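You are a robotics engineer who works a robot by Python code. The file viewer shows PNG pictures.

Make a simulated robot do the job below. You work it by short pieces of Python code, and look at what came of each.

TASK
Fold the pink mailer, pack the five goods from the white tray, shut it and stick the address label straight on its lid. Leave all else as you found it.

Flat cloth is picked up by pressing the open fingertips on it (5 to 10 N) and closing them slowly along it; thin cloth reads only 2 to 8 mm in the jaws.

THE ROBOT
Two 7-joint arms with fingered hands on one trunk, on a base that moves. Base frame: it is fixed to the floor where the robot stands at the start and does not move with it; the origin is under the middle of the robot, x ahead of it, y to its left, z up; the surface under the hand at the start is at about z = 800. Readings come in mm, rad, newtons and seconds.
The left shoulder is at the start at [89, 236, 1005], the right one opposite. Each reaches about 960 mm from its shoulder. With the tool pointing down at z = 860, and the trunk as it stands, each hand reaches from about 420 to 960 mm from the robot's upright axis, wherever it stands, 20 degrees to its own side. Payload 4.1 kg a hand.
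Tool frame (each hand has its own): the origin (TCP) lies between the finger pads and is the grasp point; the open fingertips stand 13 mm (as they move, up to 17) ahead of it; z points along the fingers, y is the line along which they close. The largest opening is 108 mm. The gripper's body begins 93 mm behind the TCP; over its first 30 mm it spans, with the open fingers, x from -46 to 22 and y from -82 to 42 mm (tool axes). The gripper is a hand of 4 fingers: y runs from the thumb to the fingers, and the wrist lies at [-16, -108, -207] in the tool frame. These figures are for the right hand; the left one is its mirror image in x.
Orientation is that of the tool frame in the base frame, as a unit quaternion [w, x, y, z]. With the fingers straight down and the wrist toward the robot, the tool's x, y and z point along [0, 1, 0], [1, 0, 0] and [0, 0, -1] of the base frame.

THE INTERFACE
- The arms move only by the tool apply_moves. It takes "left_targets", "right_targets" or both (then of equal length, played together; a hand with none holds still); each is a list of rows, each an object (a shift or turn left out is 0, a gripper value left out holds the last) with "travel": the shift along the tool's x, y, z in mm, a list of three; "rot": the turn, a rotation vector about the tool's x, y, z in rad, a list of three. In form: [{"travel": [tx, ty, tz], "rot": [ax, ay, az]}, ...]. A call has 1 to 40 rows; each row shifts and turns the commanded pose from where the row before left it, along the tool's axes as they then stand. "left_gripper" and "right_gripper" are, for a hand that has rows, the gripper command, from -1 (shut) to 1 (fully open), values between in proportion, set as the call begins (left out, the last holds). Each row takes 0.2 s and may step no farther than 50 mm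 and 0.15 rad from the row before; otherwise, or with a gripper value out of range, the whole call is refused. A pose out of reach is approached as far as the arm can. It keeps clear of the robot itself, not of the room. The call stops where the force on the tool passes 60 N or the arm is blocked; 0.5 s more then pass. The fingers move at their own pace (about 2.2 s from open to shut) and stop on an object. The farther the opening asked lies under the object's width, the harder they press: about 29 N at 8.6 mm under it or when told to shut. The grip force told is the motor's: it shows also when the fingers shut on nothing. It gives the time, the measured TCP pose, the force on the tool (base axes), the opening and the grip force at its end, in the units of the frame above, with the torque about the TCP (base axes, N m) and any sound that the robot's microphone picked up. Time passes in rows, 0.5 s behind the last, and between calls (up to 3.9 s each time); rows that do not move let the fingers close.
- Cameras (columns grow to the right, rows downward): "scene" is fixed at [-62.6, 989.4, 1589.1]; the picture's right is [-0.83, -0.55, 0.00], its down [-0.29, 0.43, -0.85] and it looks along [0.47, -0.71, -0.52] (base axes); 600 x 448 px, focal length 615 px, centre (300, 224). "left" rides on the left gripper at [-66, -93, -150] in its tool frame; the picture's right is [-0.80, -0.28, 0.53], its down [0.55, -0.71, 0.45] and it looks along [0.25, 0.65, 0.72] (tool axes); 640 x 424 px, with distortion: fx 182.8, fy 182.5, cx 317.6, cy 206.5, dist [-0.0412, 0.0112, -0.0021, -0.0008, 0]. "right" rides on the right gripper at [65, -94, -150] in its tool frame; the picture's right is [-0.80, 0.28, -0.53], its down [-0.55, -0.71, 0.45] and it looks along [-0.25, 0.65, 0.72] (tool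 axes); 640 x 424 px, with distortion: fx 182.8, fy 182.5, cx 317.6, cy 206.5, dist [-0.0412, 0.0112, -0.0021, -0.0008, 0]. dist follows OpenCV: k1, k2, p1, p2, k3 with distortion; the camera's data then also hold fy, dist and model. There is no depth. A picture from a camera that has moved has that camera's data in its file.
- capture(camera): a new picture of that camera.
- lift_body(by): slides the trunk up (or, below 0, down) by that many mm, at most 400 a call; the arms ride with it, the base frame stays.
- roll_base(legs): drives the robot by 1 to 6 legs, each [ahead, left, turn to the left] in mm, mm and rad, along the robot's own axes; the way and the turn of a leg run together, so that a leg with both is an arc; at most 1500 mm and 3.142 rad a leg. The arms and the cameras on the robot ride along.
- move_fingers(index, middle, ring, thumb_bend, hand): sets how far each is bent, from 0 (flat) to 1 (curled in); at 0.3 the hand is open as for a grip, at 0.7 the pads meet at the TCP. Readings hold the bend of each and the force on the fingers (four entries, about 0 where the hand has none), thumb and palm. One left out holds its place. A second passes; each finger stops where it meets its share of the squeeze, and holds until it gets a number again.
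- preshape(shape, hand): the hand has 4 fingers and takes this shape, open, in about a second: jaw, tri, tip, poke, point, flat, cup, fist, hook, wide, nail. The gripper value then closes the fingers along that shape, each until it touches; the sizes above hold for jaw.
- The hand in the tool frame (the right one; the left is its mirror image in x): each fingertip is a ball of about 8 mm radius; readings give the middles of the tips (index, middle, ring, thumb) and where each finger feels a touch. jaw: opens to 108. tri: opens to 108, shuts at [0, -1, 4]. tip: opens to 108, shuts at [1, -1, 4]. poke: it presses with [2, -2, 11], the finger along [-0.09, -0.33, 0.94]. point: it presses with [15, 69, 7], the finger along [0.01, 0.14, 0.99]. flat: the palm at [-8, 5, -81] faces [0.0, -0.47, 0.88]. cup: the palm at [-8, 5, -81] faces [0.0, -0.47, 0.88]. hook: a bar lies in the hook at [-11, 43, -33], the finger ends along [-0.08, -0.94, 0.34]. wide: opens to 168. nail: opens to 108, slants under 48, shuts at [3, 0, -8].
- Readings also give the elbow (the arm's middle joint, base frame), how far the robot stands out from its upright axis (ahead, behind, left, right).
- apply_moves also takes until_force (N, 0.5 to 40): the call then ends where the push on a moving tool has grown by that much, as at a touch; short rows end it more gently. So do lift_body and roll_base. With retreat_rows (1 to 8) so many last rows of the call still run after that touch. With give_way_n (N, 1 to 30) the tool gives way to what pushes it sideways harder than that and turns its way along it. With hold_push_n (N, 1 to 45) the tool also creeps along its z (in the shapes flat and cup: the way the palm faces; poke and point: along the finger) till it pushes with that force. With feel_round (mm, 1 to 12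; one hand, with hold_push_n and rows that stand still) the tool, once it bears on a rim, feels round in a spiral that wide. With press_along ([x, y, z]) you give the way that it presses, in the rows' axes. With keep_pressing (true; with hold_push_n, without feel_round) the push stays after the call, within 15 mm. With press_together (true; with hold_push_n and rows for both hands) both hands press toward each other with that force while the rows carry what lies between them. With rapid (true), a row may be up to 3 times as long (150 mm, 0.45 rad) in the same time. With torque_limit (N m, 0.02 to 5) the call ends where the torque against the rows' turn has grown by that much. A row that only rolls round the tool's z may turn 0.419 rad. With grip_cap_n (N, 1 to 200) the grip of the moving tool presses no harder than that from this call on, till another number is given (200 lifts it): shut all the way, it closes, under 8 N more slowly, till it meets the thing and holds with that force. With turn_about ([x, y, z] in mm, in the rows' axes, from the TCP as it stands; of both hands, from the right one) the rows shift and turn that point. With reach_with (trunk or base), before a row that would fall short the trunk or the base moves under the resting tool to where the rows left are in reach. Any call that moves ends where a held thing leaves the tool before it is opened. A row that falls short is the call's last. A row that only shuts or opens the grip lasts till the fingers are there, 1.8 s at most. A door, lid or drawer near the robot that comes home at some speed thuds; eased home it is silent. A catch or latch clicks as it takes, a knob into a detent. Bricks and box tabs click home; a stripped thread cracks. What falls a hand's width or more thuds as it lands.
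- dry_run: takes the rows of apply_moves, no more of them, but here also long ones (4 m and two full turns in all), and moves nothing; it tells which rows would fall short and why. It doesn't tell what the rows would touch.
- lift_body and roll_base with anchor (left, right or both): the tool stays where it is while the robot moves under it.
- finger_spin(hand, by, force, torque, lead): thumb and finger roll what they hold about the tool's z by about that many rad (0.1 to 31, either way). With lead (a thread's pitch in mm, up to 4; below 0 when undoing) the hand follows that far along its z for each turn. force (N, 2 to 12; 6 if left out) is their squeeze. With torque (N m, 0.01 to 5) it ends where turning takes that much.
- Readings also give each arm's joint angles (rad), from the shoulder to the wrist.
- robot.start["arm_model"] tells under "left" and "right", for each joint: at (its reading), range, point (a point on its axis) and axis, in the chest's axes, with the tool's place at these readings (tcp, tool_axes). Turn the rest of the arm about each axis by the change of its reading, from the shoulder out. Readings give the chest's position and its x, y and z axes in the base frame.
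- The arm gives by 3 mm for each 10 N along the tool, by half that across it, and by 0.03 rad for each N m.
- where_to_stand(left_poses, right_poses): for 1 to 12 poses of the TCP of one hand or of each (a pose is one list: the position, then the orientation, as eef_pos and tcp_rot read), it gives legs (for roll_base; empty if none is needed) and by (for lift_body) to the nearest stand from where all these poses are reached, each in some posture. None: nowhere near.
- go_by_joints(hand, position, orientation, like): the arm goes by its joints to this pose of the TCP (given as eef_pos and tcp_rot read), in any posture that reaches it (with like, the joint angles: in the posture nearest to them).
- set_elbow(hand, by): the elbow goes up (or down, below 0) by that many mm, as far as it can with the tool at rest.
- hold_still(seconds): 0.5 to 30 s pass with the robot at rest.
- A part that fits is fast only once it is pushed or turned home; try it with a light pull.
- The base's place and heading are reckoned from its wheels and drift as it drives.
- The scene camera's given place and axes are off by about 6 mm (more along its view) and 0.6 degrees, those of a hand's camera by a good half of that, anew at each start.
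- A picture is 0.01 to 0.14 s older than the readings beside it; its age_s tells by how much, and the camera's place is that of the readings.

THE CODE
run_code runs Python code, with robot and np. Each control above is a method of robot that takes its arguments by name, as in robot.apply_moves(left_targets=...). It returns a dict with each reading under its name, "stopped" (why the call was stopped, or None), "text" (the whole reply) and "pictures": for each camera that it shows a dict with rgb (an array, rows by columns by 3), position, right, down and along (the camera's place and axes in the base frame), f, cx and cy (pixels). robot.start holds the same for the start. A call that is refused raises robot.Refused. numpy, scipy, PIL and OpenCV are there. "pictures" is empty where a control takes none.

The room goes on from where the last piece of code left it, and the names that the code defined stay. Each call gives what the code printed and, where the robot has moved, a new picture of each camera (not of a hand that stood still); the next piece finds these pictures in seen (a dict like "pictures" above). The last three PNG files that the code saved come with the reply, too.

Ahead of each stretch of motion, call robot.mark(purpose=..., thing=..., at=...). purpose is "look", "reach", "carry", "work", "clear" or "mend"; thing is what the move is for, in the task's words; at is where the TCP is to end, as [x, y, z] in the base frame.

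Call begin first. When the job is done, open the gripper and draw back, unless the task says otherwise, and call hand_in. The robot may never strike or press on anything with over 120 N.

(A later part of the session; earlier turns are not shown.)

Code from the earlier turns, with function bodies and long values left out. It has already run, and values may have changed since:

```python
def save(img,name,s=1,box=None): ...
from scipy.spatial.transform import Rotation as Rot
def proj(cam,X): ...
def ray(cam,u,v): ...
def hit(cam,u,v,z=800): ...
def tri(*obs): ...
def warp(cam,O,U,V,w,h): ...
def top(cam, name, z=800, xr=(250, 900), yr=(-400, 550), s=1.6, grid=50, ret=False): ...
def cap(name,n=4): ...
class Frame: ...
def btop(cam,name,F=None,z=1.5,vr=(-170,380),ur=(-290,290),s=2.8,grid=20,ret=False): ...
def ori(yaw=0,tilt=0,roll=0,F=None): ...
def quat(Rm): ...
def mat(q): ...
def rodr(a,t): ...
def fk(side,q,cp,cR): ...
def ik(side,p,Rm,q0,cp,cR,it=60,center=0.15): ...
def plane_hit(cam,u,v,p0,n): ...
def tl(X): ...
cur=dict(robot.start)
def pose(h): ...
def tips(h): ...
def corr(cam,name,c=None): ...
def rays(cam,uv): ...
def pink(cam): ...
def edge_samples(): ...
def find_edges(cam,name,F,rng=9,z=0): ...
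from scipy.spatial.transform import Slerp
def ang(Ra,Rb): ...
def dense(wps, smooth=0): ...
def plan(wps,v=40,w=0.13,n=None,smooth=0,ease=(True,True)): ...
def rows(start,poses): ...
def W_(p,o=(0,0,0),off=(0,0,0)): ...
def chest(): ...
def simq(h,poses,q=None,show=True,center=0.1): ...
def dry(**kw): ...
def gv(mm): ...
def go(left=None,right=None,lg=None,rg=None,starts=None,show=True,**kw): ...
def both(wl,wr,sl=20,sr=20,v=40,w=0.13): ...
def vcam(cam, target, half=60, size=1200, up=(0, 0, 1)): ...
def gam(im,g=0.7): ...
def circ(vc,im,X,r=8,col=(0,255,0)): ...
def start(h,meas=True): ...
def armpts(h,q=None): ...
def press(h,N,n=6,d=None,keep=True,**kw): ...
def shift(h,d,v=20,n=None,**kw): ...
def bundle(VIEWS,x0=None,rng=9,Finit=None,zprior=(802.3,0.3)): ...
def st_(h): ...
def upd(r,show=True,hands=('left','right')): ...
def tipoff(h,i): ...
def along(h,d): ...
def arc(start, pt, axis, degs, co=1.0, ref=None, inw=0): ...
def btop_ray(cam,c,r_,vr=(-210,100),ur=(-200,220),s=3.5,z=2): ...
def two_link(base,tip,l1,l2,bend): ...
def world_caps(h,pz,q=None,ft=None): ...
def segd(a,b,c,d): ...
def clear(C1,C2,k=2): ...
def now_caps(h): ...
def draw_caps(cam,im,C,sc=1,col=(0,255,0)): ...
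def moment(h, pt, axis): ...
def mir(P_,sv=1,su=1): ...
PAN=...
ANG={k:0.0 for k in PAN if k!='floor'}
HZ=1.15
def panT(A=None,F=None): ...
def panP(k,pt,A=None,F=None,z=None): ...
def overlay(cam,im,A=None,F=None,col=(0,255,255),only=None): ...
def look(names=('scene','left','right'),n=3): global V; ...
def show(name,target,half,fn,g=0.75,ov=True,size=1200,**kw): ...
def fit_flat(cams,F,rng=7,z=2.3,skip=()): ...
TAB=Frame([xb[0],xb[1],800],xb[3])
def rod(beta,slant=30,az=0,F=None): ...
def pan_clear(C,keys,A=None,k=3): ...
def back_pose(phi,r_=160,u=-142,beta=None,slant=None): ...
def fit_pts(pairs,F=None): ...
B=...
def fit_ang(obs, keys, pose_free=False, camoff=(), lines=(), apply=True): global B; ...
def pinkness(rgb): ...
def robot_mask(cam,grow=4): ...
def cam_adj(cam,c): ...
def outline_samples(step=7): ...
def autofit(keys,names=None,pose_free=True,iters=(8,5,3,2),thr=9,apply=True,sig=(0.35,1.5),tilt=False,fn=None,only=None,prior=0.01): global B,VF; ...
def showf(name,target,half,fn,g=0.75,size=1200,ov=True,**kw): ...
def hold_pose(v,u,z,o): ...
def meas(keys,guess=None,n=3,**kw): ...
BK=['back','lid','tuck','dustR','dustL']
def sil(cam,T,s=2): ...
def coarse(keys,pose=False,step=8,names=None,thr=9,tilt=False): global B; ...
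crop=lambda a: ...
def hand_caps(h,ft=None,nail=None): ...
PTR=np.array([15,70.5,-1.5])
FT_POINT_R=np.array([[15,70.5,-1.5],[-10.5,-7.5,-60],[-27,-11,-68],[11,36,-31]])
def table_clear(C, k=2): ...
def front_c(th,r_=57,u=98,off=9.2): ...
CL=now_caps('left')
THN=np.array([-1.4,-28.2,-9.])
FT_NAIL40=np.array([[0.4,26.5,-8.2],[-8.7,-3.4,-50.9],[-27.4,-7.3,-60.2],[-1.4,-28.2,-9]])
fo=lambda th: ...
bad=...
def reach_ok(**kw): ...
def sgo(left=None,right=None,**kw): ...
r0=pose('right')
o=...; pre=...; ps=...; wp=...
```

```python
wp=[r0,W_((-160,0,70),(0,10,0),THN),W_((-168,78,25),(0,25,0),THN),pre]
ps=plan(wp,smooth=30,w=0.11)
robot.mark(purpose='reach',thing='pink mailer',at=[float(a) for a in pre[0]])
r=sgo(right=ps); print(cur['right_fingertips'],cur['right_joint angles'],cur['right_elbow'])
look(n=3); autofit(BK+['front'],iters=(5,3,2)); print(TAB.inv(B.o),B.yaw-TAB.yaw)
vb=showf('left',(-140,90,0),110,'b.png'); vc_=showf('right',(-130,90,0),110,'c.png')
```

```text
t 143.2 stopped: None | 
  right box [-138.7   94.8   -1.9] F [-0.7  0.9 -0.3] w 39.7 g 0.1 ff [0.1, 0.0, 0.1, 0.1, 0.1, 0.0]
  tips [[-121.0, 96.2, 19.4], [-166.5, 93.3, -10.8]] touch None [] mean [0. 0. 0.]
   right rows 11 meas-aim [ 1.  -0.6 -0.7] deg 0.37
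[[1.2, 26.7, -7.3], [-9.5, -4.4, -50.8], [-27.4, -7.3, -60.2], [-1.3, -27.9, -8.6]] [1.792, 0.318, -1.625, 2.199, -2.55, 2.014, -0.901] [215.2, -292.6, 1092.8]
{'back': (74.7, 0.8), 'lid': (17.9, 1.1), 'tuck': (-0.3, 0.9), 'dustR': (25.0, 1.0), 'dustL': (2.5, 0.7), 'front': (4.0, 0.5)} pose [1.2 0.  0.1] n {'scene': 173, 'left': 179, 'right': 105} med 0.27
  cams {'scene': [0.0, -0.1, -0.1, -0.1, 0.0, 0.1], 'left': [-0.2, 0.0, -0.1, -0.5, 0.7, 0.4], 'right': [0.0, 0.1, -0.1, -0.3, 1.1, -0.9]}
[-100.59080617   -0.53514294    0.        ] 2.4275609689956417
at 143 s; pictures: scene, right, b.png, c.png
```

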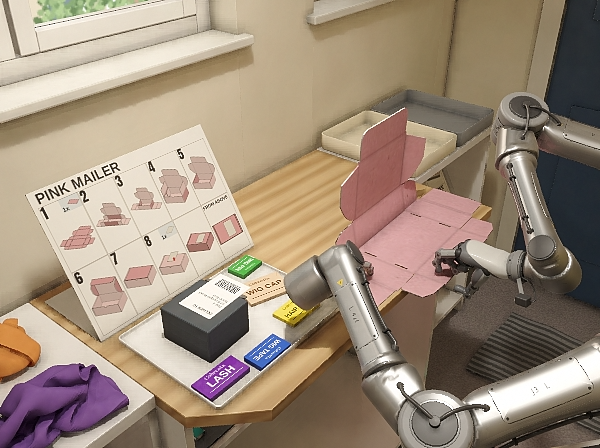

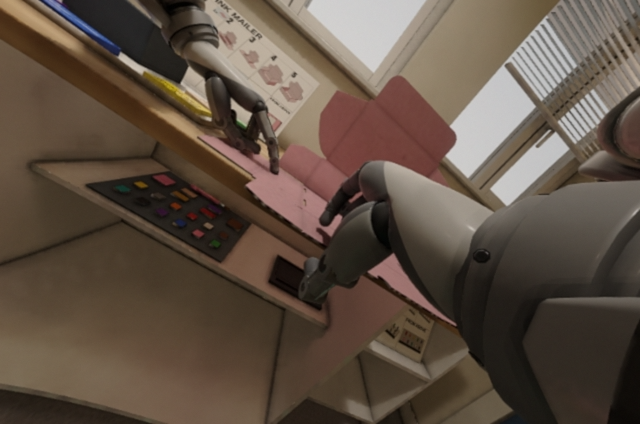

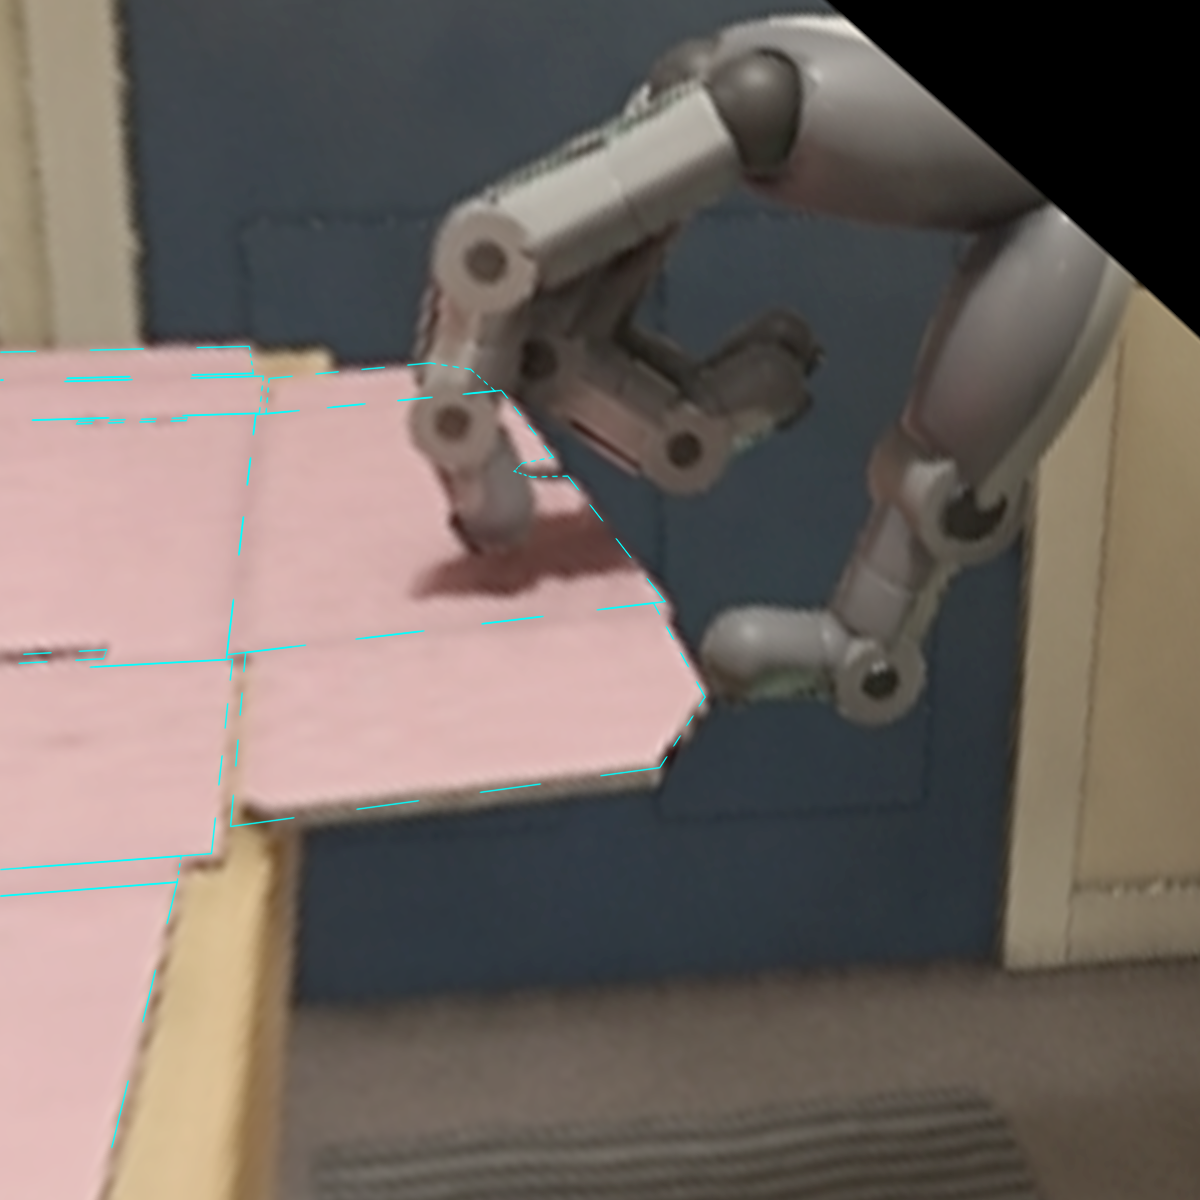

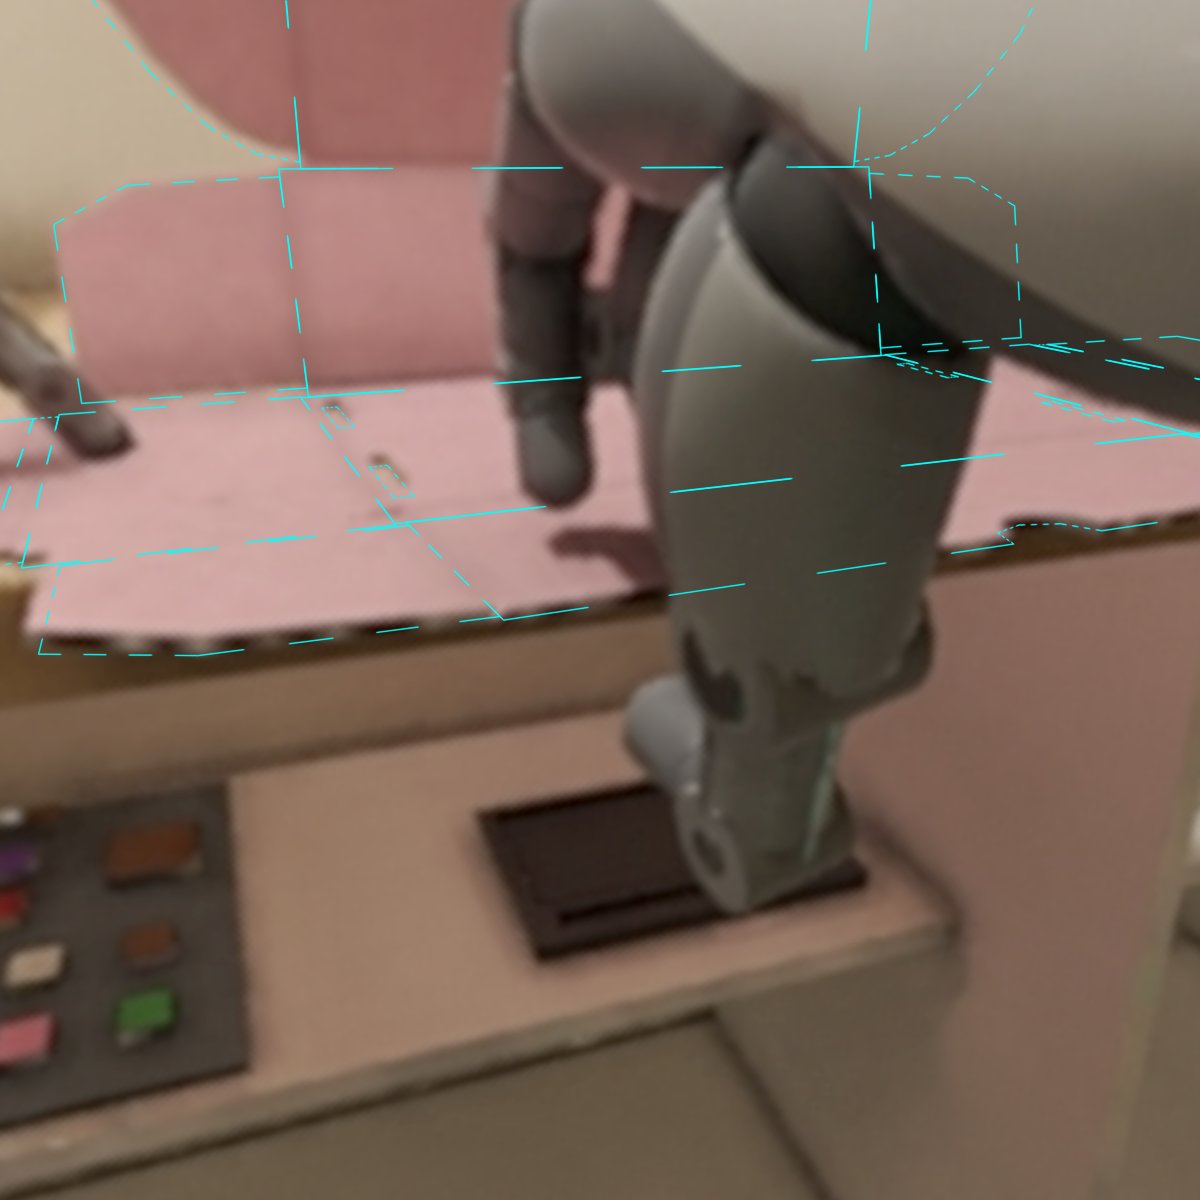

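```python
THN=tipoff('right',3); FT_NAIL40=np.array(cur['right_fingertips'])
rr=lambda t:np.interp(t,[0,20,70],[65,64,58])
P=[W_((-150,96,-10),fo(0),THN),W_((-140,96,-8.5),fo(0),THN)]+[W_(front_c(t,rr(t),96),fo(t),THN) for t in (8,22,40,58,76,94,110,123,132,135,135,135)]
robot.mark(purpose='work',thing='pink mailer',at=[float(a) for a in P[-1][0]])
r=sgo(right=P); moment('right',(-74,0,1.2),(0,1,0))
ANG.update(front=133); look(n=2); coarse(['front'],pose=True,step=2); autofit(BK+['front','eFL','eFR'],iters=(5,3,2)); print(TAB.inv(B.o),B.yaw-TAB.yaw)
va=showf('scene',(0,0,60),260,'a.png'); vb=showf('left',(-50,90,30),130,'b.png'); vc_=showf('right',(-50,60,30),180,'c.png')
```

```text
t 146.5 stopped: None | 
  right box [-13.9  94.8  51.1] F [-1.5  0.1  2.9] w 37.7 g 0.1 ff [0.1, 0.0, 0.0, 0.1, 3.6, 0.0]
  tips [[9.6, 95.9, 65.7], [-41.3, 93.9, 52.6]] touch [None, None, None, [-3.0, -20.5, -1.5]] [[-34.0, 92.0, 46.7]] mean [-2.95 -0.43  1.31]
   right rows 14 meas-aim [-3.6 -2.5  2.8] deg 0.4
   r 60.6 ang 48.6 M 0.187 radial -1.0
coarse [135.    1.   -1.5   0. ]
{'back': (75.2, 0.8), 'lid': (17.0, 1.1), 'tuck': (0.3, 0.9), 'dustR': (24.2, 1.3), 'dustL': (3.2, 0.7), 'front': (132.8, 2.1), 'eFL': (-6.6, 1.1), 'eFR': (-1.4, 1.8)} pose [-0.8  2.4  0.1] n {'scene': 184, 'left': 232, 'right': 154} med 0.32
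  cams {'scene': [0.0, -0.0, -0.0, -0.0, 0.0, 0.0], 'left': [-0.2, 0.1, 0.1, -1.3, 0.3, 0.4], 'right': [0.1, 0.1, -0.3, 0.0, 0.6, -1.3]}
[-100.40537548    0.35372061    0.        ] 2.4925090184409573
at 146 s; pictures: scene, right, a.png, b.png, c.png
```

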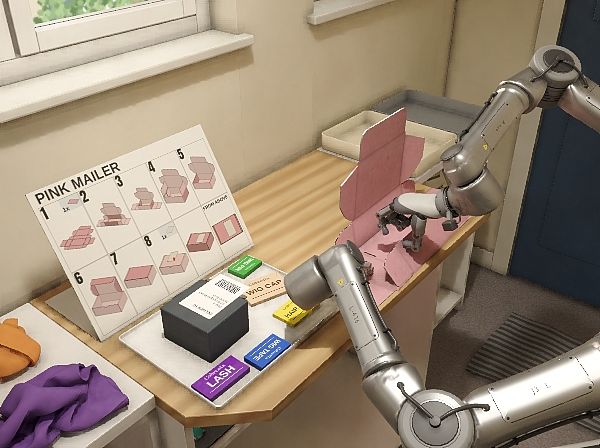

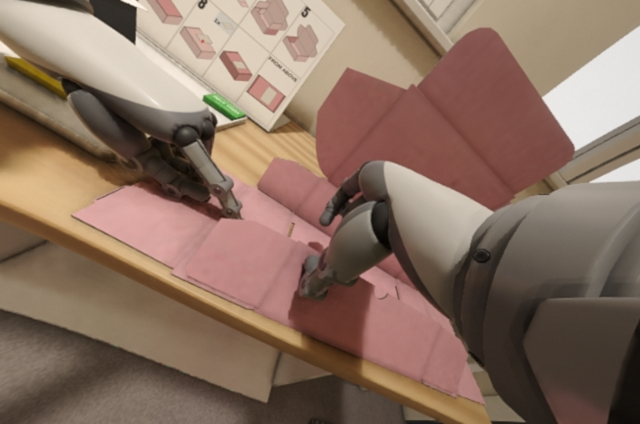

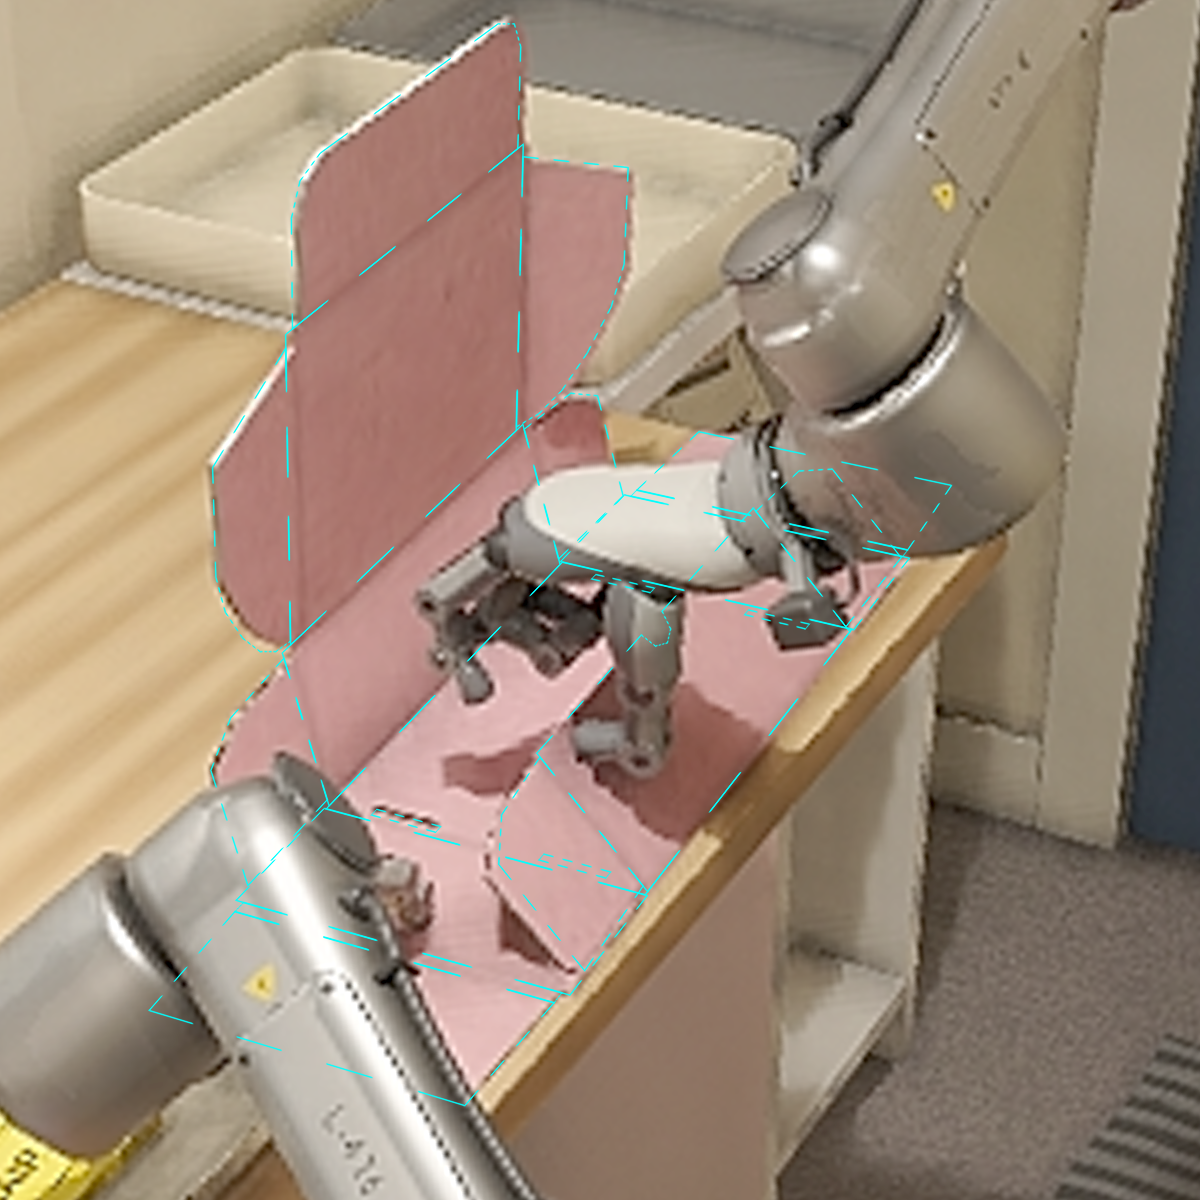

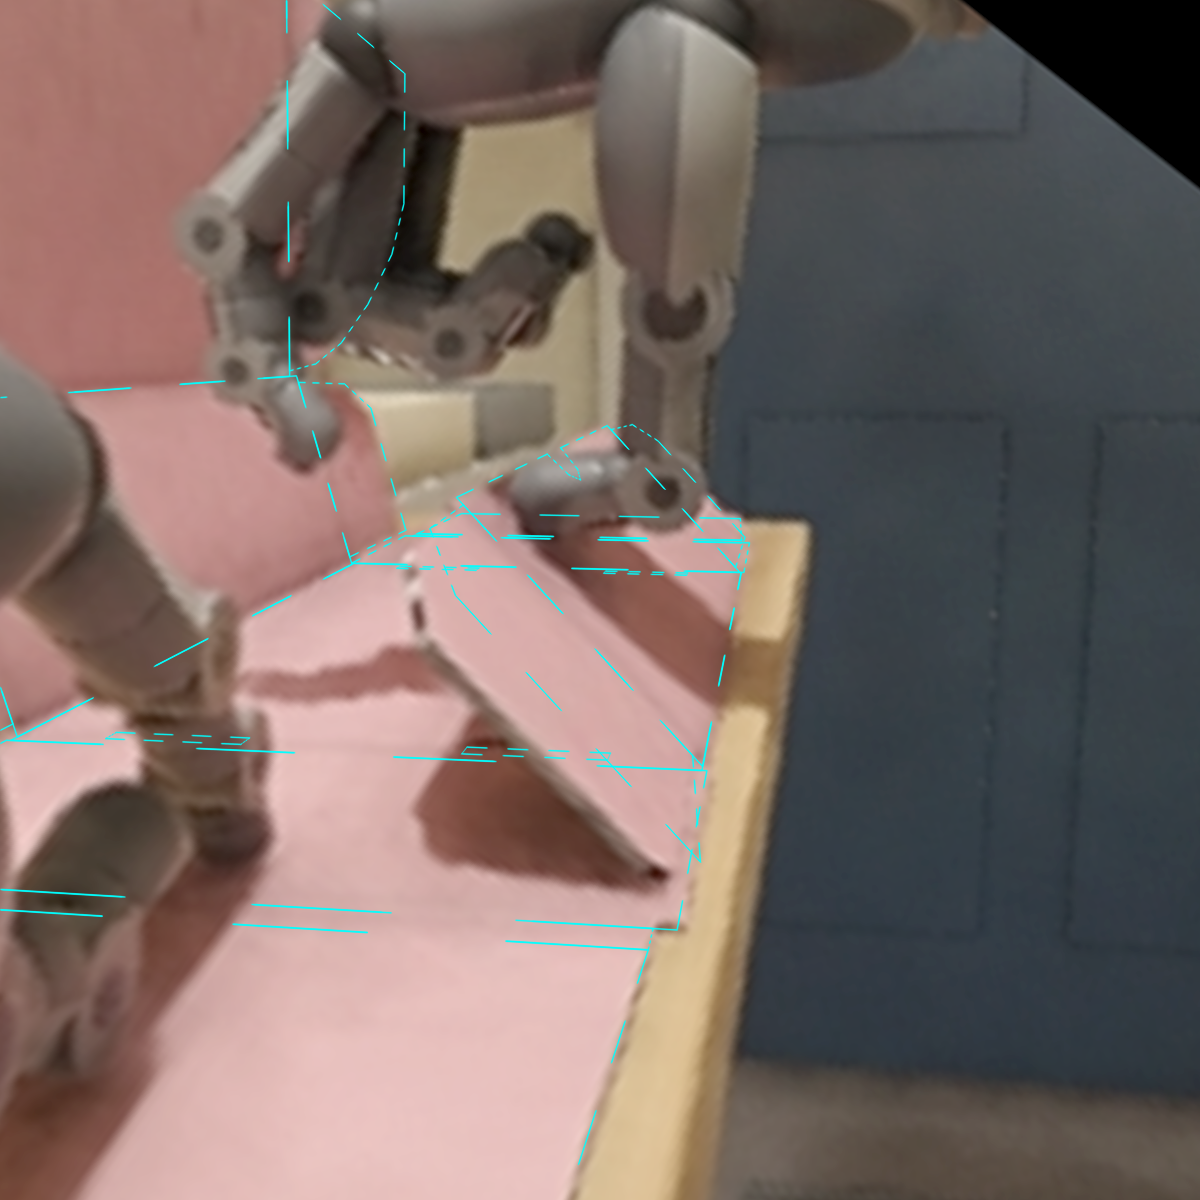

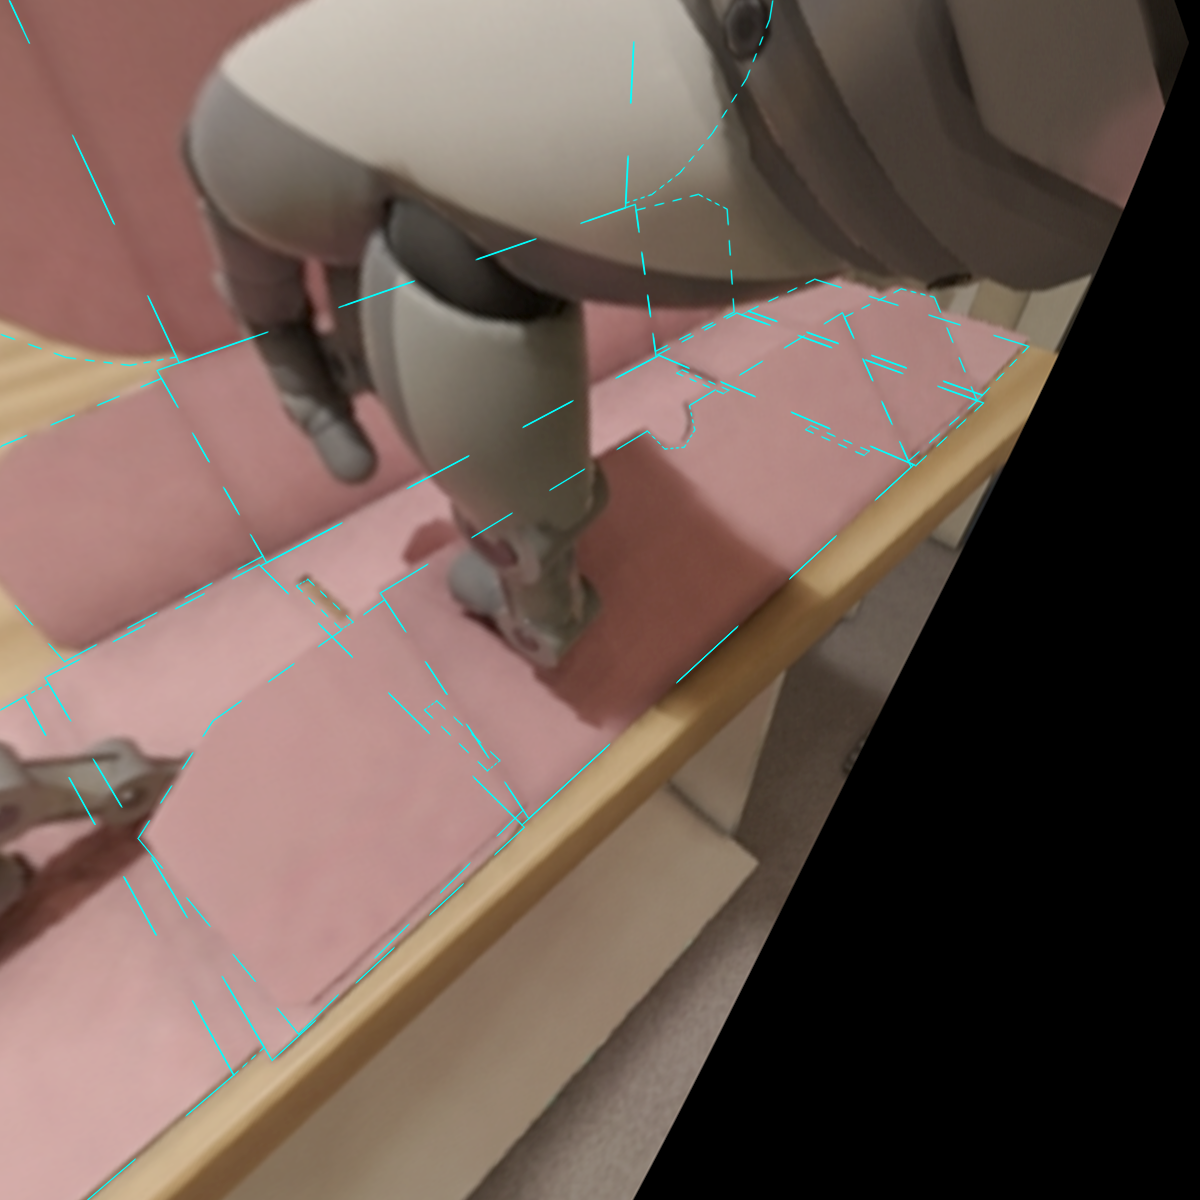

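```python
ANG.update(eFL=1,eFR=1)
P=[W_(front_c(t,58,95),ori(0,np.interp(t,[135,152],[16,10]),0),THN) for t in (138,141,144,147,150,152)]
robot.mark(purpose='work',thing='pink mailer',at=[float(a) for a in P[-1][0]])
r=sgo(right=P,until_force=8); r=robot.hold_still(seconds=1); upd(r); moment('right',(-74,0,1.2),(0,1,0))
ANG.update(front=146); look(n=2); coarse(['front'],step=2); autofit(BK+['front'],iters=(4,3,2)); print(TAB.inv(B.o),B.yaw-TAB.yaw)
vb=showf('left',(-50,90,30),130,'b.png'); vc_=showf('right',(-50,60,30),180,'c.png')
```

```text
t 147.6 stopped: stopped in row 2 (right hand): the force on the tool changed by as much as was asked; the commanded pose now lies on the row's line, as far along as the tool got | 
  right box [-10.3  97.9  51.1] F [-1.8 -0.4  3.9] w 39.8 g 0.1 ff [0.0, 0.0, 0.1, 0.0, 4.5, 0.0]
  tips [[13.6, 99.1, 65.0], [-40.2, 97.1, 52.1]] touch [None, None, None, [-0.9, -25.5, 0.0]] [[-35.0, 97.0, 44.6]] mean [0. 0. 0.]
   right rows 6 meas-aim [-12.2   1.6  18.2] deg 4.79
t 148.6 stopped: None | 
  left box [  0.5 240.5 -19.2] F [ 0.5 -1.4 21.6] w 0.1 g 0.1 ff [20.7, 0.0, 0.0, 0.0, 0.0, 0.1]
  right box [-11.2  96.4  50.6] F [-2.5 -1.2  2.9] w 39.2 g 0.2 ff [0.0, 0.0, 0.0, 0.0, 3.8, 0.1]
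  tips [[-2.5, 176.5, 6.6], [-6.2, 218.8, 21.1]] touch [[-15.2, 66.1, 4.3], None, None, None] [[-3.0, 176.1, 2.3]] mean [ 0.33 -2.32 21.85]
  tips [[12.7, 97.6, 64.5], [-40.2, 95.1, 52.5]] touch [None, None, None, [-0.5, -24.3, 0.1]] [[-34.7, 95.9, 44.3]] mean [-2.36 -1.29  3.32]
   r 58.3 ang 47.6 M 0.232 radial 0.9
coarse [141.5]
{'back': (74.6, 0.9), 'lid': (17.5, 1.2), 'tuck': (0.7, 1.0), 'dustR': (24.4, 1.3), 'dustL': (3.0, 0.7), 'front': (135.7, 1.9)} pose [ 0.5 -0.8  0.1] n {'scene': 209, 'left': 224, 'right': 157} med 0.33
  cams {'scene': [0.0, -0.1, -0.0, -0.1, 0.0, 0.0], 'left': [-0.3, 0.1, 0.1, -1.2, 0.8, 0.6], 'right': [0.1, 0.0, -0.3, 0.3, 0.8, -1.6]}
[-99.83746427  -0.40627586   0.        ] 2.5456801848582162
at 149 s; pictures: scene, b.png, c.png
```

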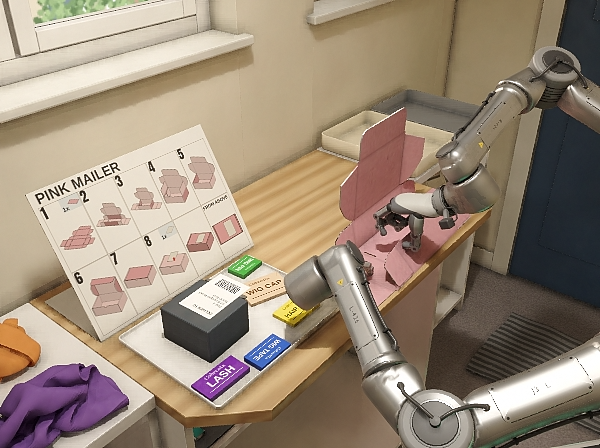

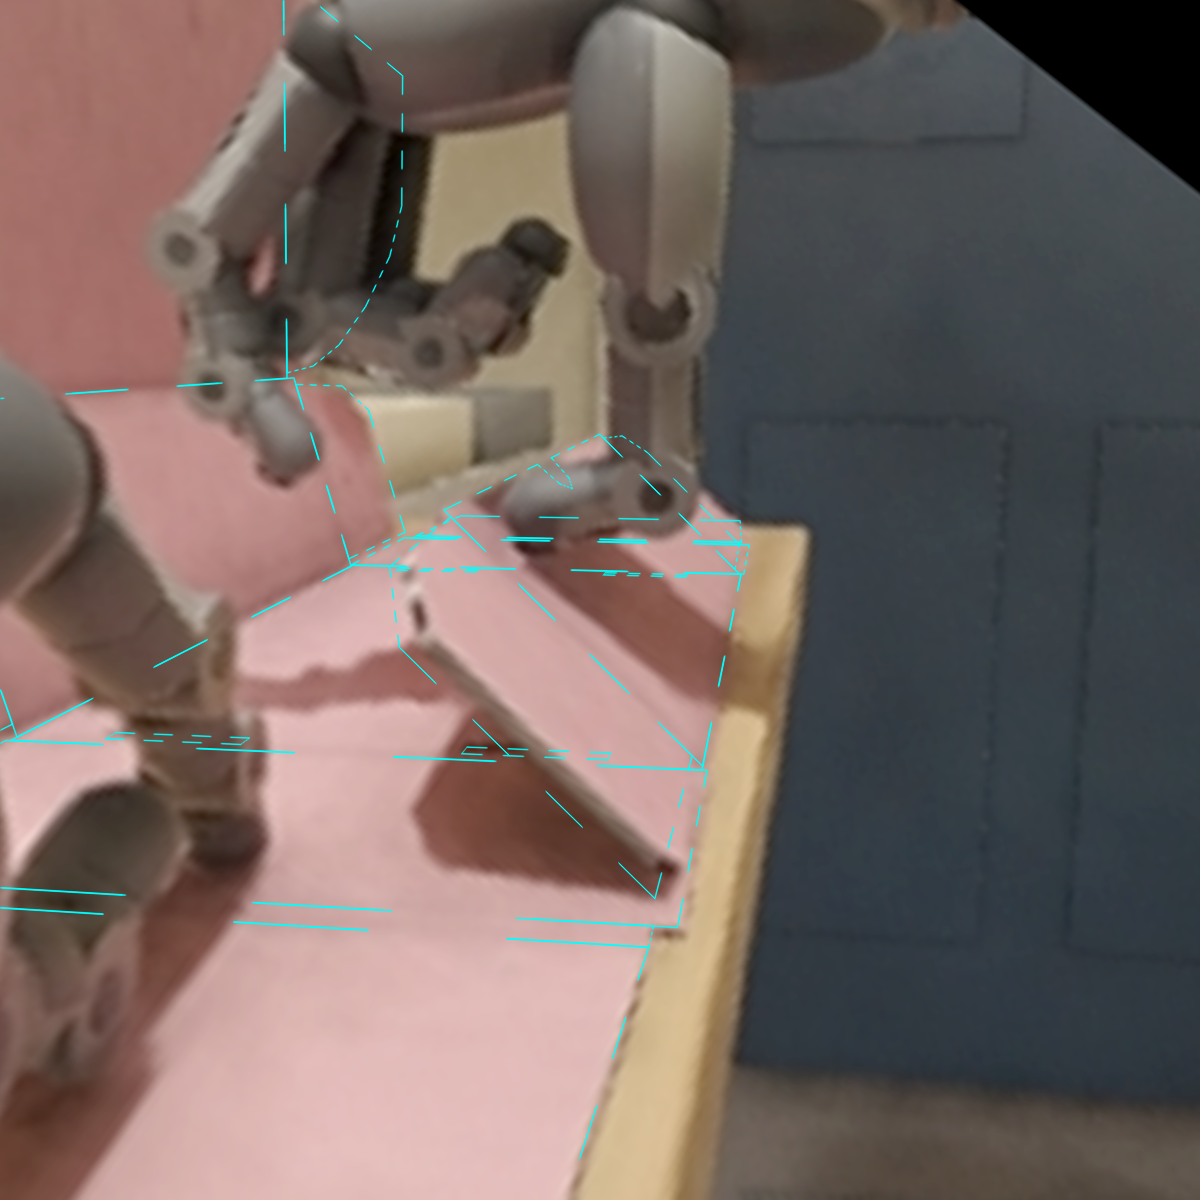

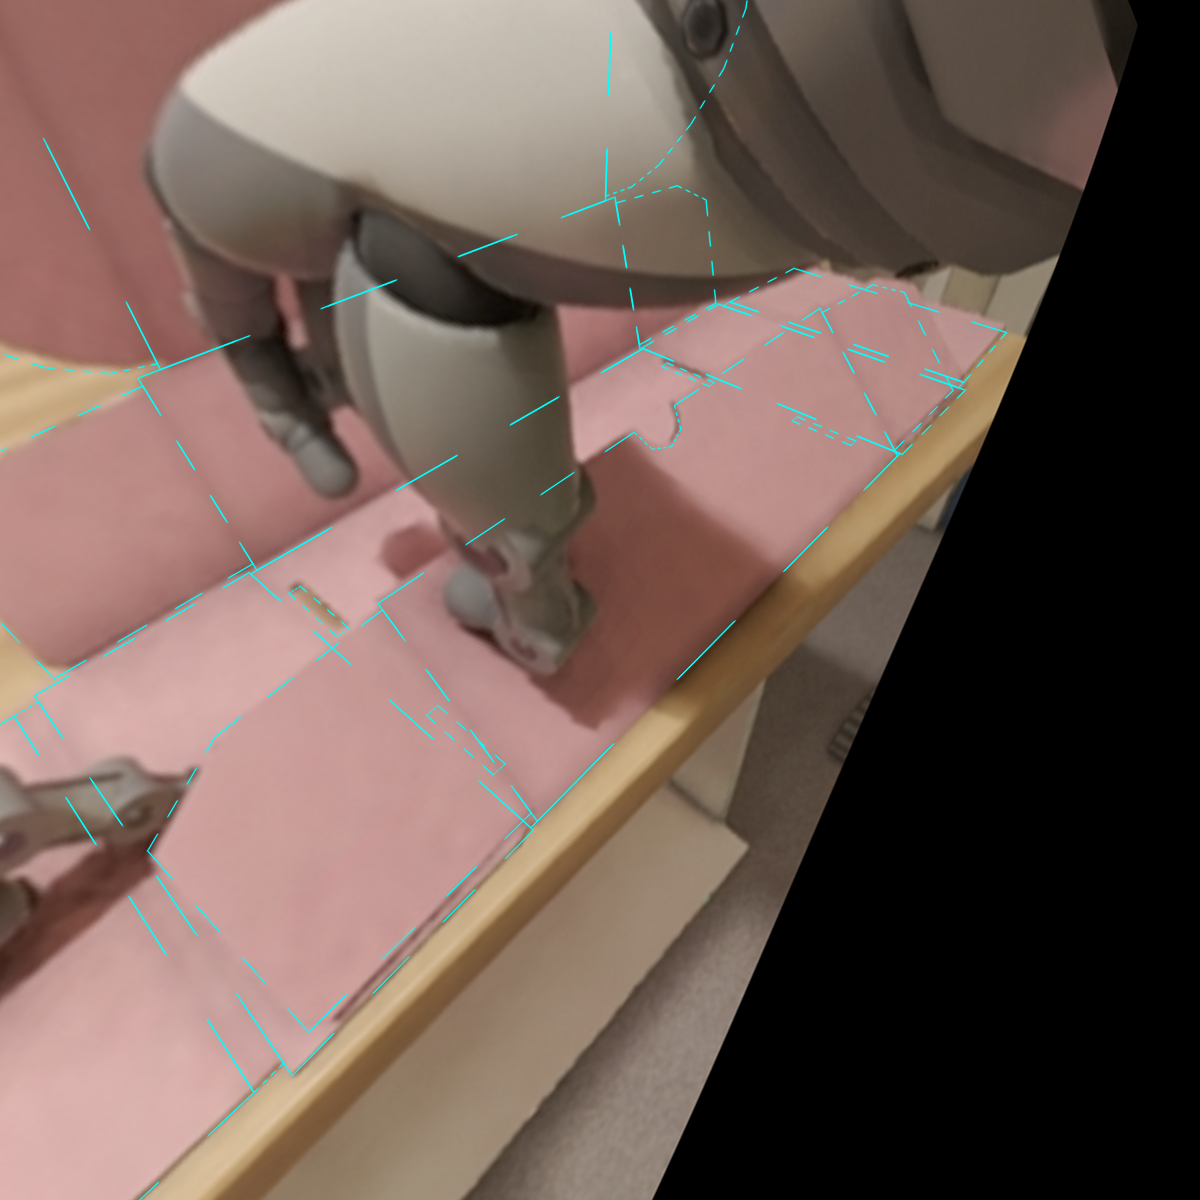

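```python
def box_clear(C,lo,hi,F=None,k=1):
    F=F or TAB; o=[]
    for a,b,r_,n in C:
        X=F.inv(np.linspace(a,b,7)); d=np.maximum(0,np.maximum(np.array(lo)-X,X-np.array(hi))); o.append((round(np.linalg.norm(d,axis=1).min()-r_),n))
    return sorted(o)[:k]
OBST={'beige':((45,-900,-300),(450,-275,60)),'wtray':((-130,287,0),(155,720,32)),'card':((160,250,0),(400,760,270)),'disp':((-30,480,0),(110,620,90))}
def check(h,P,As=None,ft=None,skip=(),q=None,other=True,every=1,keys=None,v=True):
    q=np.array(cur[h+'_joint angles']) if q is None else q; CO=now_caps('left' if h=='right' else 'right') if other is True else other; worst=99
    for i,pz in enumerate(P):
        q,err,mg,pts=ik(h,pz[0],pz[1],q,*chest(),it=14,center=0.1)
        if i%every and i!=len(P)-1: continue
        A=dict(ANG,**(As[i] if As else {})); f=ft[i] if (ft is not None and np.ndim(ft)==3) else ft; C=world_caps(h,pz,q,f)
        pc=[x for x in pan_clear(C,keys or list(PAN),A,400) if (x[1],x[2]) not in skip and (x[1],'*') not in skip][:3]
        ob=sorted([(box_clear(C,*b)[0]+(n,)) for n,b in OBST.items()]+[table_clear(C,1)[0]+('table',)])[:1]; oa=clear(C,CO,1) if CO else [(99,)]
        worst=min(worst,pc[0][0],ob[0][0],oa[0][0])
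        if v: print(i,'e%.0f m%.2f'%(err,mg),np.round(q[3:],1),pc,ob,oa)
    return q,worst
def ear_c(k,eps,wall,e=48,r_=40,off=9.3):
    w='front' if k[1]=='F' else 'back'; A=dict(ANG,**{k:eps,w:wall}); sv=-1 if k[1]=='F' else 1; su=1 if k[2]=='L' else -1
    return B.inv(panP(k,(sv*(74+r_),su*(113.5+e)),A,z=HZ-off)),{k:eps,w:wall}
ANG.update(front=74)
E=[ear_c('eFR',t,74+14*np.cos(np.radians(t)) if t>0 else 74,46,np.interp(t,[0,90,160],[48,42,44])) for t in (-10,10,30,55,80,105,130,150,165)]
for o in [(0,-30,0),(10,-35,-10),(0,-40,0)]:
    P=[W_(c,o,PTR) for c,a in E]; print(o,np.round([c for c,a in E])[[0,4,-1]].tolist())
    check('right',P,[a for c,a in E],FT_POINT_R,skip=[('idx3','eFR')],every=2)
```

```text
(0, -30, 0) [[-104.0, -157.0, 43.0], [-42.0, -131.0, 53.0], [-78.0, -71.0, 50.0]]
0 e0 m0.55 [ 2.  -1.3  1.3 -2.2] [(-4, 'idx2', 'eFR'), (12, 'idx1', 'eFR'), (17, 'th3', 'eFR')] [(35, 'idx3', 'table')] [(333, 'idx2', 'idx3')]
2 e0 m0.63 [ 1.8 -1.3  1.4 -2.3] [(-8, 'idx2', 'eFR'), (10, 'idx1', 'eFR'), (20, 'th3', 'eFR')] [(40, 'idx3', 'table')] [(326, 'idx2', 'idx3')]
4 e0 m0.61 [ 1.7 -1.3  1.4 -2.2] [(-4, 'idx2', 'eFR'), (11, 'idx1', 'eFR'), (14, 'th3', 'eFR')] [(45, 'idx3', 'table')] [(298, 'idx3', 'idx3')]
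6 e0 m0.60 [ 1.8 -1.3  1.4 -2.1] [(11, 'idx2', 'eFR'), (15, 'th3', 'eFR'), (23, 'idx1', 'eFR')] [(50, 'idx3', 'table')] [(262, 'idx2', 'idx2')]
8 e0 m0.62 [ 1.8 -1.3  1.4 -2. ] [(12, 'idx3', 'front'), (17, 'idx2', 'eFR'), (17, 'th3', 'eFR')] [(42, 'idx3', 'table')] [(246, 'idx2', 'idx2')]
(10, -35, -10) [[-104.0, -157.0, 43.0], [-42.0, -131.0, 53.0], [-78.0, -71.0, 50.0]]
0 e0 m0.52 [ 1.9 -1.3  1.5 -2.3] [(-4, 'idx2', 'eFR'), (9, 'idx1', 'eFR'), (16, 'th3', 'eFR')] [(35, 'idx3', 'table')] [(325, 'idx1', 'idx2')]
2 e0 m0.49 [ 1.7 -1.3  1.5 -2.4] [(-5, 'idx2', 'eFR'), (10, 'idx1', 'eFR'), (17, 'th3', 'eFR')] [(40, 'idx3', 'table')] [(320, 'idx1', 'idx2')]
4 e0 m0.48 [ 1.6 -1.3  1.5 -2.4] [(-10, 'idx2', 'eFR'), (9, 'idx1', 'eFR'), (11, 'th3', 'eFR')] [(45, 'idx3', 'table')] [(292, 'idx1', 'idx2')]
6 e0 m0.47 [ 1.6 -1.3  1.5 -2.3] [(7, 'idx2', 'eFR'), (14, 'th3', 'eFR'), (18, 'idx1', 'eFR')] [(50, 'idx3', 'table')] [(256, 'idx1', 'idx2')]
8 e0 m0.50 [ 1.7 -1.3  1.5 -2.2] [(12, 'idx3', 'front'), (16, 'idx2', 'eFR'), (18, 'th3', 'eFR')] [(42, 'idx3', 'table')] [(239, 'idx1', 'idx2')]
(0, -40, 0) [[-104.0, -157.0, 43.0], [-42.0, -131.0, 53.0], [-78.0, -71.0, 50.0]]
0 e0 m0.55 [ 1.8 -1.2  1.5 -2.3] [(-2, 'idx2', 'eFR'), (13, 'idx1', 'eFR'), (15, 'th3', 'eFR')] [(35, 'idx3', 'table')] [(332, 'idx2', 'idx3')]
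2 e0 m0.51 [ 1.7 -1.2  1.5 -2.4] [(-6, 'idx2', 'eFR'), (11, 'idx1', 'eFR'), (17, 'th3', 'eFR')] [(40, 'idx3', 'table')] [(326, 'idx2', 'idx3')]
4 e0 m0.49 [ 1.6 -1.2  1.5 -2.4] [(-4, 'idx2', 'eFR'), (10, 'idx1', 'eFR'), (13, 'th3', 'eFR')] [(45, 'idx3', 'table')] [(298, 'idx2', 'idx3')]
6 e0 m0.49 [ 1.6 -1.2  1.5 -2.3] [(12, 'idx2', 'eFR'), (18, 'th3', 'eFR'), (24, 'idx1', 'eFR')] [(50, 'idx3', 'table')] [(261, 'idx2', 'idx2')]
8 e0 m0.52 [ 1.7 -1.2  1.5 -2.2] [(12, 'idx3', 'front'), (18, 'idx2', 'eFR'), (21, 'th3', 'eFR')] [(42, 'idx3', 'table')] [(245, 'idx2', 'idx2')]
at 149 s; pictures: none, as the robot has not moved
```

```python
eps=(-14,5,25,45,65,85,105,122,137,148)
E=[ear_c('eFR',t,74+13*np.cos(np.radians(t)) if t>0 else 74,46,np.interp(t,[0,60,110,160],[34,36,41,43])) for t in eps]
O=[(0,np.interp(t,[0,45,85,120],[2,-4,-18,-32]),np.interp(t,[0,45,85,130],[0,12,14,0])) for t in eps]
PE=[W_(c,o,PTR) for (c,a),o in zip(E,O)]
check('right',PE,[a for c,a in E],FT_POINT_R,skip=[('idx3','eFR')])
r0=pose('right')
rel=[W_(front_c(t,58,95),ori(0,np.interp(t,[70,135],[10,16]),0),THN) for t in (122,104,86,70)]
hov=(PE[0][0]+B.R@[-8,0,40],PE[0][1])
ps=rel+plan([rel[-1],W_((-108,80,92),(0,5,0),THN),W_((-150,-60,100),(0,0,0),THN),hov],smooth=25,ease=(False,True))
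print(len(ps),reach_ok(right=ps)); check('right',ps,[dict(front=t) for t in (122,104,86)]+[{}]*30,skip=[('th3','front')])
```

```text
0 e0 m0.08 [ 2.4 -2.1  1.2 -1.5] [(-8, 'idx2', 'eFR'), (2, 'idx1', 'eFR'), (24, 'th3', 'eFR')] [(21, 'idx3', 'table')] [(333, 'idx3', 'idx3')]
1 e0 m0.15 [ 2.4 -2.   1.1 -1.6] [(-4, 'idx2', 'eFR'), (9, 'idx1', 'eFR'), (25, 'idx3', 'outR')] [(27, 'idx3', 'table')] [(332, 'idx3', 'idx3')]
2 e0 m0.24 [ 2.3 -1.9  1.  -1.7] [(-4, 'idx2', 'eFR'), (9, 'idx1', 'eFR'), (26, 'idx3', 'outR')] [(29, 'idx3', 'table')] [(328, 'idx3', 'idx3')]
3 e0 m0.33 [ 2.2 -1.8  0.9 -1.8] [(-2, 'idx2', 'eFR'), (10, 'idx1', 'eFR'), (27, 'th3', 'eFR')] [(31, 'idx3', 'table')] [(319, 'idx3', 'idx3')]
4 e0 m0.46 [ 2.1 -1.6  0.9 -2. ] [(-1, 'idx2', 'eFR'), (11, 'idx1', 'eFR'), (20, 'th3', 'eFR')] [(36, 'idx3', 'table')] [(307, 'idx3', 'idx3')]
5 e0 m0.57 [ 1.9 -1.4  1.  -2.2] [(3, 'idx2', 'eFR'), (14, 'idx1', 'eFR'), (16, 'th3', 'eFR')] [(42, 'idx3', 'table')] [(293, 'idx3', 'idx3')]
6 e0 m0.70 [ 1.8 -1.3  1.2 -2.2] [(6, 'idx2', 'eFR'), (14, 'th3', 'eFR'), (17, 'idx1', 'eFR')] [(47, 'idx3', 'table')] [(279, 'idx3', 'idx3')]
7 e0 m0.63 [ 1.7 -1.3  1.4 -2.2] [(9, 'idx2', 'eFR'), (14, 'th3', 'eFR'), (21, 'idx1', 'eFR')] [(48, 'idx3', 'table')] [(267, 'idx3', 'idx3')]
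8 e0 m0.60 [ 1.7 -1.3  1.4 -2.1] [(13, 'idx2', 'eFR'), (15, 'th3', 'eFR'), (25, 'idx1', 'eFR')] [(48, 'idx3', 'table')] [(257, 'idx2', 'idx2')]
9 e0 m0.60 [ 1.8 -1.3  1.4 -2.1] [(15, 'idx2', 'eFR'), (16, 'th3', 'eFR'), (23, 'idx3', 'front')] [(46, 'idx3', 'table')] [(251, 'idx2', 'idx2')]
13 True
0 e0 m0.71 [ 1.8 -2.1  1.3 -1.3] [(11, 'th3', 'eFL'), (16, 'mid2', 'front'), (18, 'mid3', 'front')] [(47, 'th3', 'table')] [(77, 'idx3', 'idx2')]
1 e0 m0.70 [ 1.8 -2.1  1.3 -1.3] [(10, 'th3', 'eFL'), (14, 'mid2', 'front'), (15, 'mid3', 'front')] [(51, 'th3', 'table')] [(79, 'idx3', 'idx2')]
2 e0 m0.68 [ 1.8 -2.   1.3 -1.3] [(10, 'th3', 'eFL'), (13, 'ring2', 'front'), (15, 'mid2', 'front')] [(50, 'th3', 'table')] [(81, 'idx2', 'idx2')]
3 e0 m0.65 [ 1.9 -2.   1.3 -1.3] [(10, 'ring2', 'front'), (12, 'ring3', 'front'), (12, 'th3', 'eFL')] [(46, 'th3', 'table')] [(81, 'idx2', 'idx2')]
4 e0 m0.64 [ 1.9 -1.9  1.3 -1.4] [(32, 'th2', 'front'), (33, 'idx3', 'front'), (33, 'mid2', 'front')] [(79, 'th3', 'table')] [(114, 'idx2', 'idx2')]
5 e0 m0.57 [ 1.9 -1.8  1.3 -1.4] [(28, 'idx3', 'front'), (39, 'mid2', 'front'), (40, 'mid3', 'front')] [(88, 'idx3', 'table')] [(150, 'idx2', 'idx2')]
6 e0 m0.49 [ 2.  -1.8  1.3 -1.5] [(23, 'idx3', 'front'), (40, 'idx2', 'front'), (40, 'mid2', 'front')] [(89, 'idx3', 'table')] [(185, 'idx2', 'idx2')]
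7 e0 m0.42 [ 2.1 -1.8  1.3 -1.5] [(18, 'idx3', 'front'), (32, 'idx2', 'front'), (43, 'mid2', 'front')] [(90, 'idx3', 'table')] [(221, 'idx2', 'idx2')]
8 e0 m0.33 [ 2.2 -1.8  1.3 -1.5] [(16, 'idx3', 'front'), (23, 'idx2', 'front'), (41, 'mid1', 'front')] [(87, 'idx3', 'table')] [(256, 'idx2', 'idx2')]
9 e0 m0.24 [ 2.3 -1.9  1.3 -1.6] [(16, 'idx2', 'front'), (17, 'idx3', 'front'), (20, 'idx2', 'eFR')] [(83, 'idx3', 'table')] [(291, 'idx1', 'idx2')]
10 e0 m0.15 [ 2.4 -1.9  1.3 -1.6] [(23, 'idx2', 'eFR'), (25, 'idx3', 'eFR'), (28, 'idx2', 'front')] [(82, 'idx3', 'table')] [(324, 'idx1', 'idx2')]
11 e0 m0.10 [ 2.4 -1.9  1.2 -1.6] [(32, 'idx2', 'eFR'), (33, 'idx3', 'eFR'), (41, 'idx1', 'eFR')] [(81, 'idx2', 'table')] [(347, 'idx1', 'idx2')]
12 e0 m0.08 [ 2.4 -1.9  1.2 -1.6] [(37, 'idx2', 'eFR'), (38, 'idx3', 'eFR'), (43, 'idx1', 'eFR')] [(81, 'idx2', 'table')] [(357, 'idx1', 'idx2')]
at 149 s; pictures: scene
```

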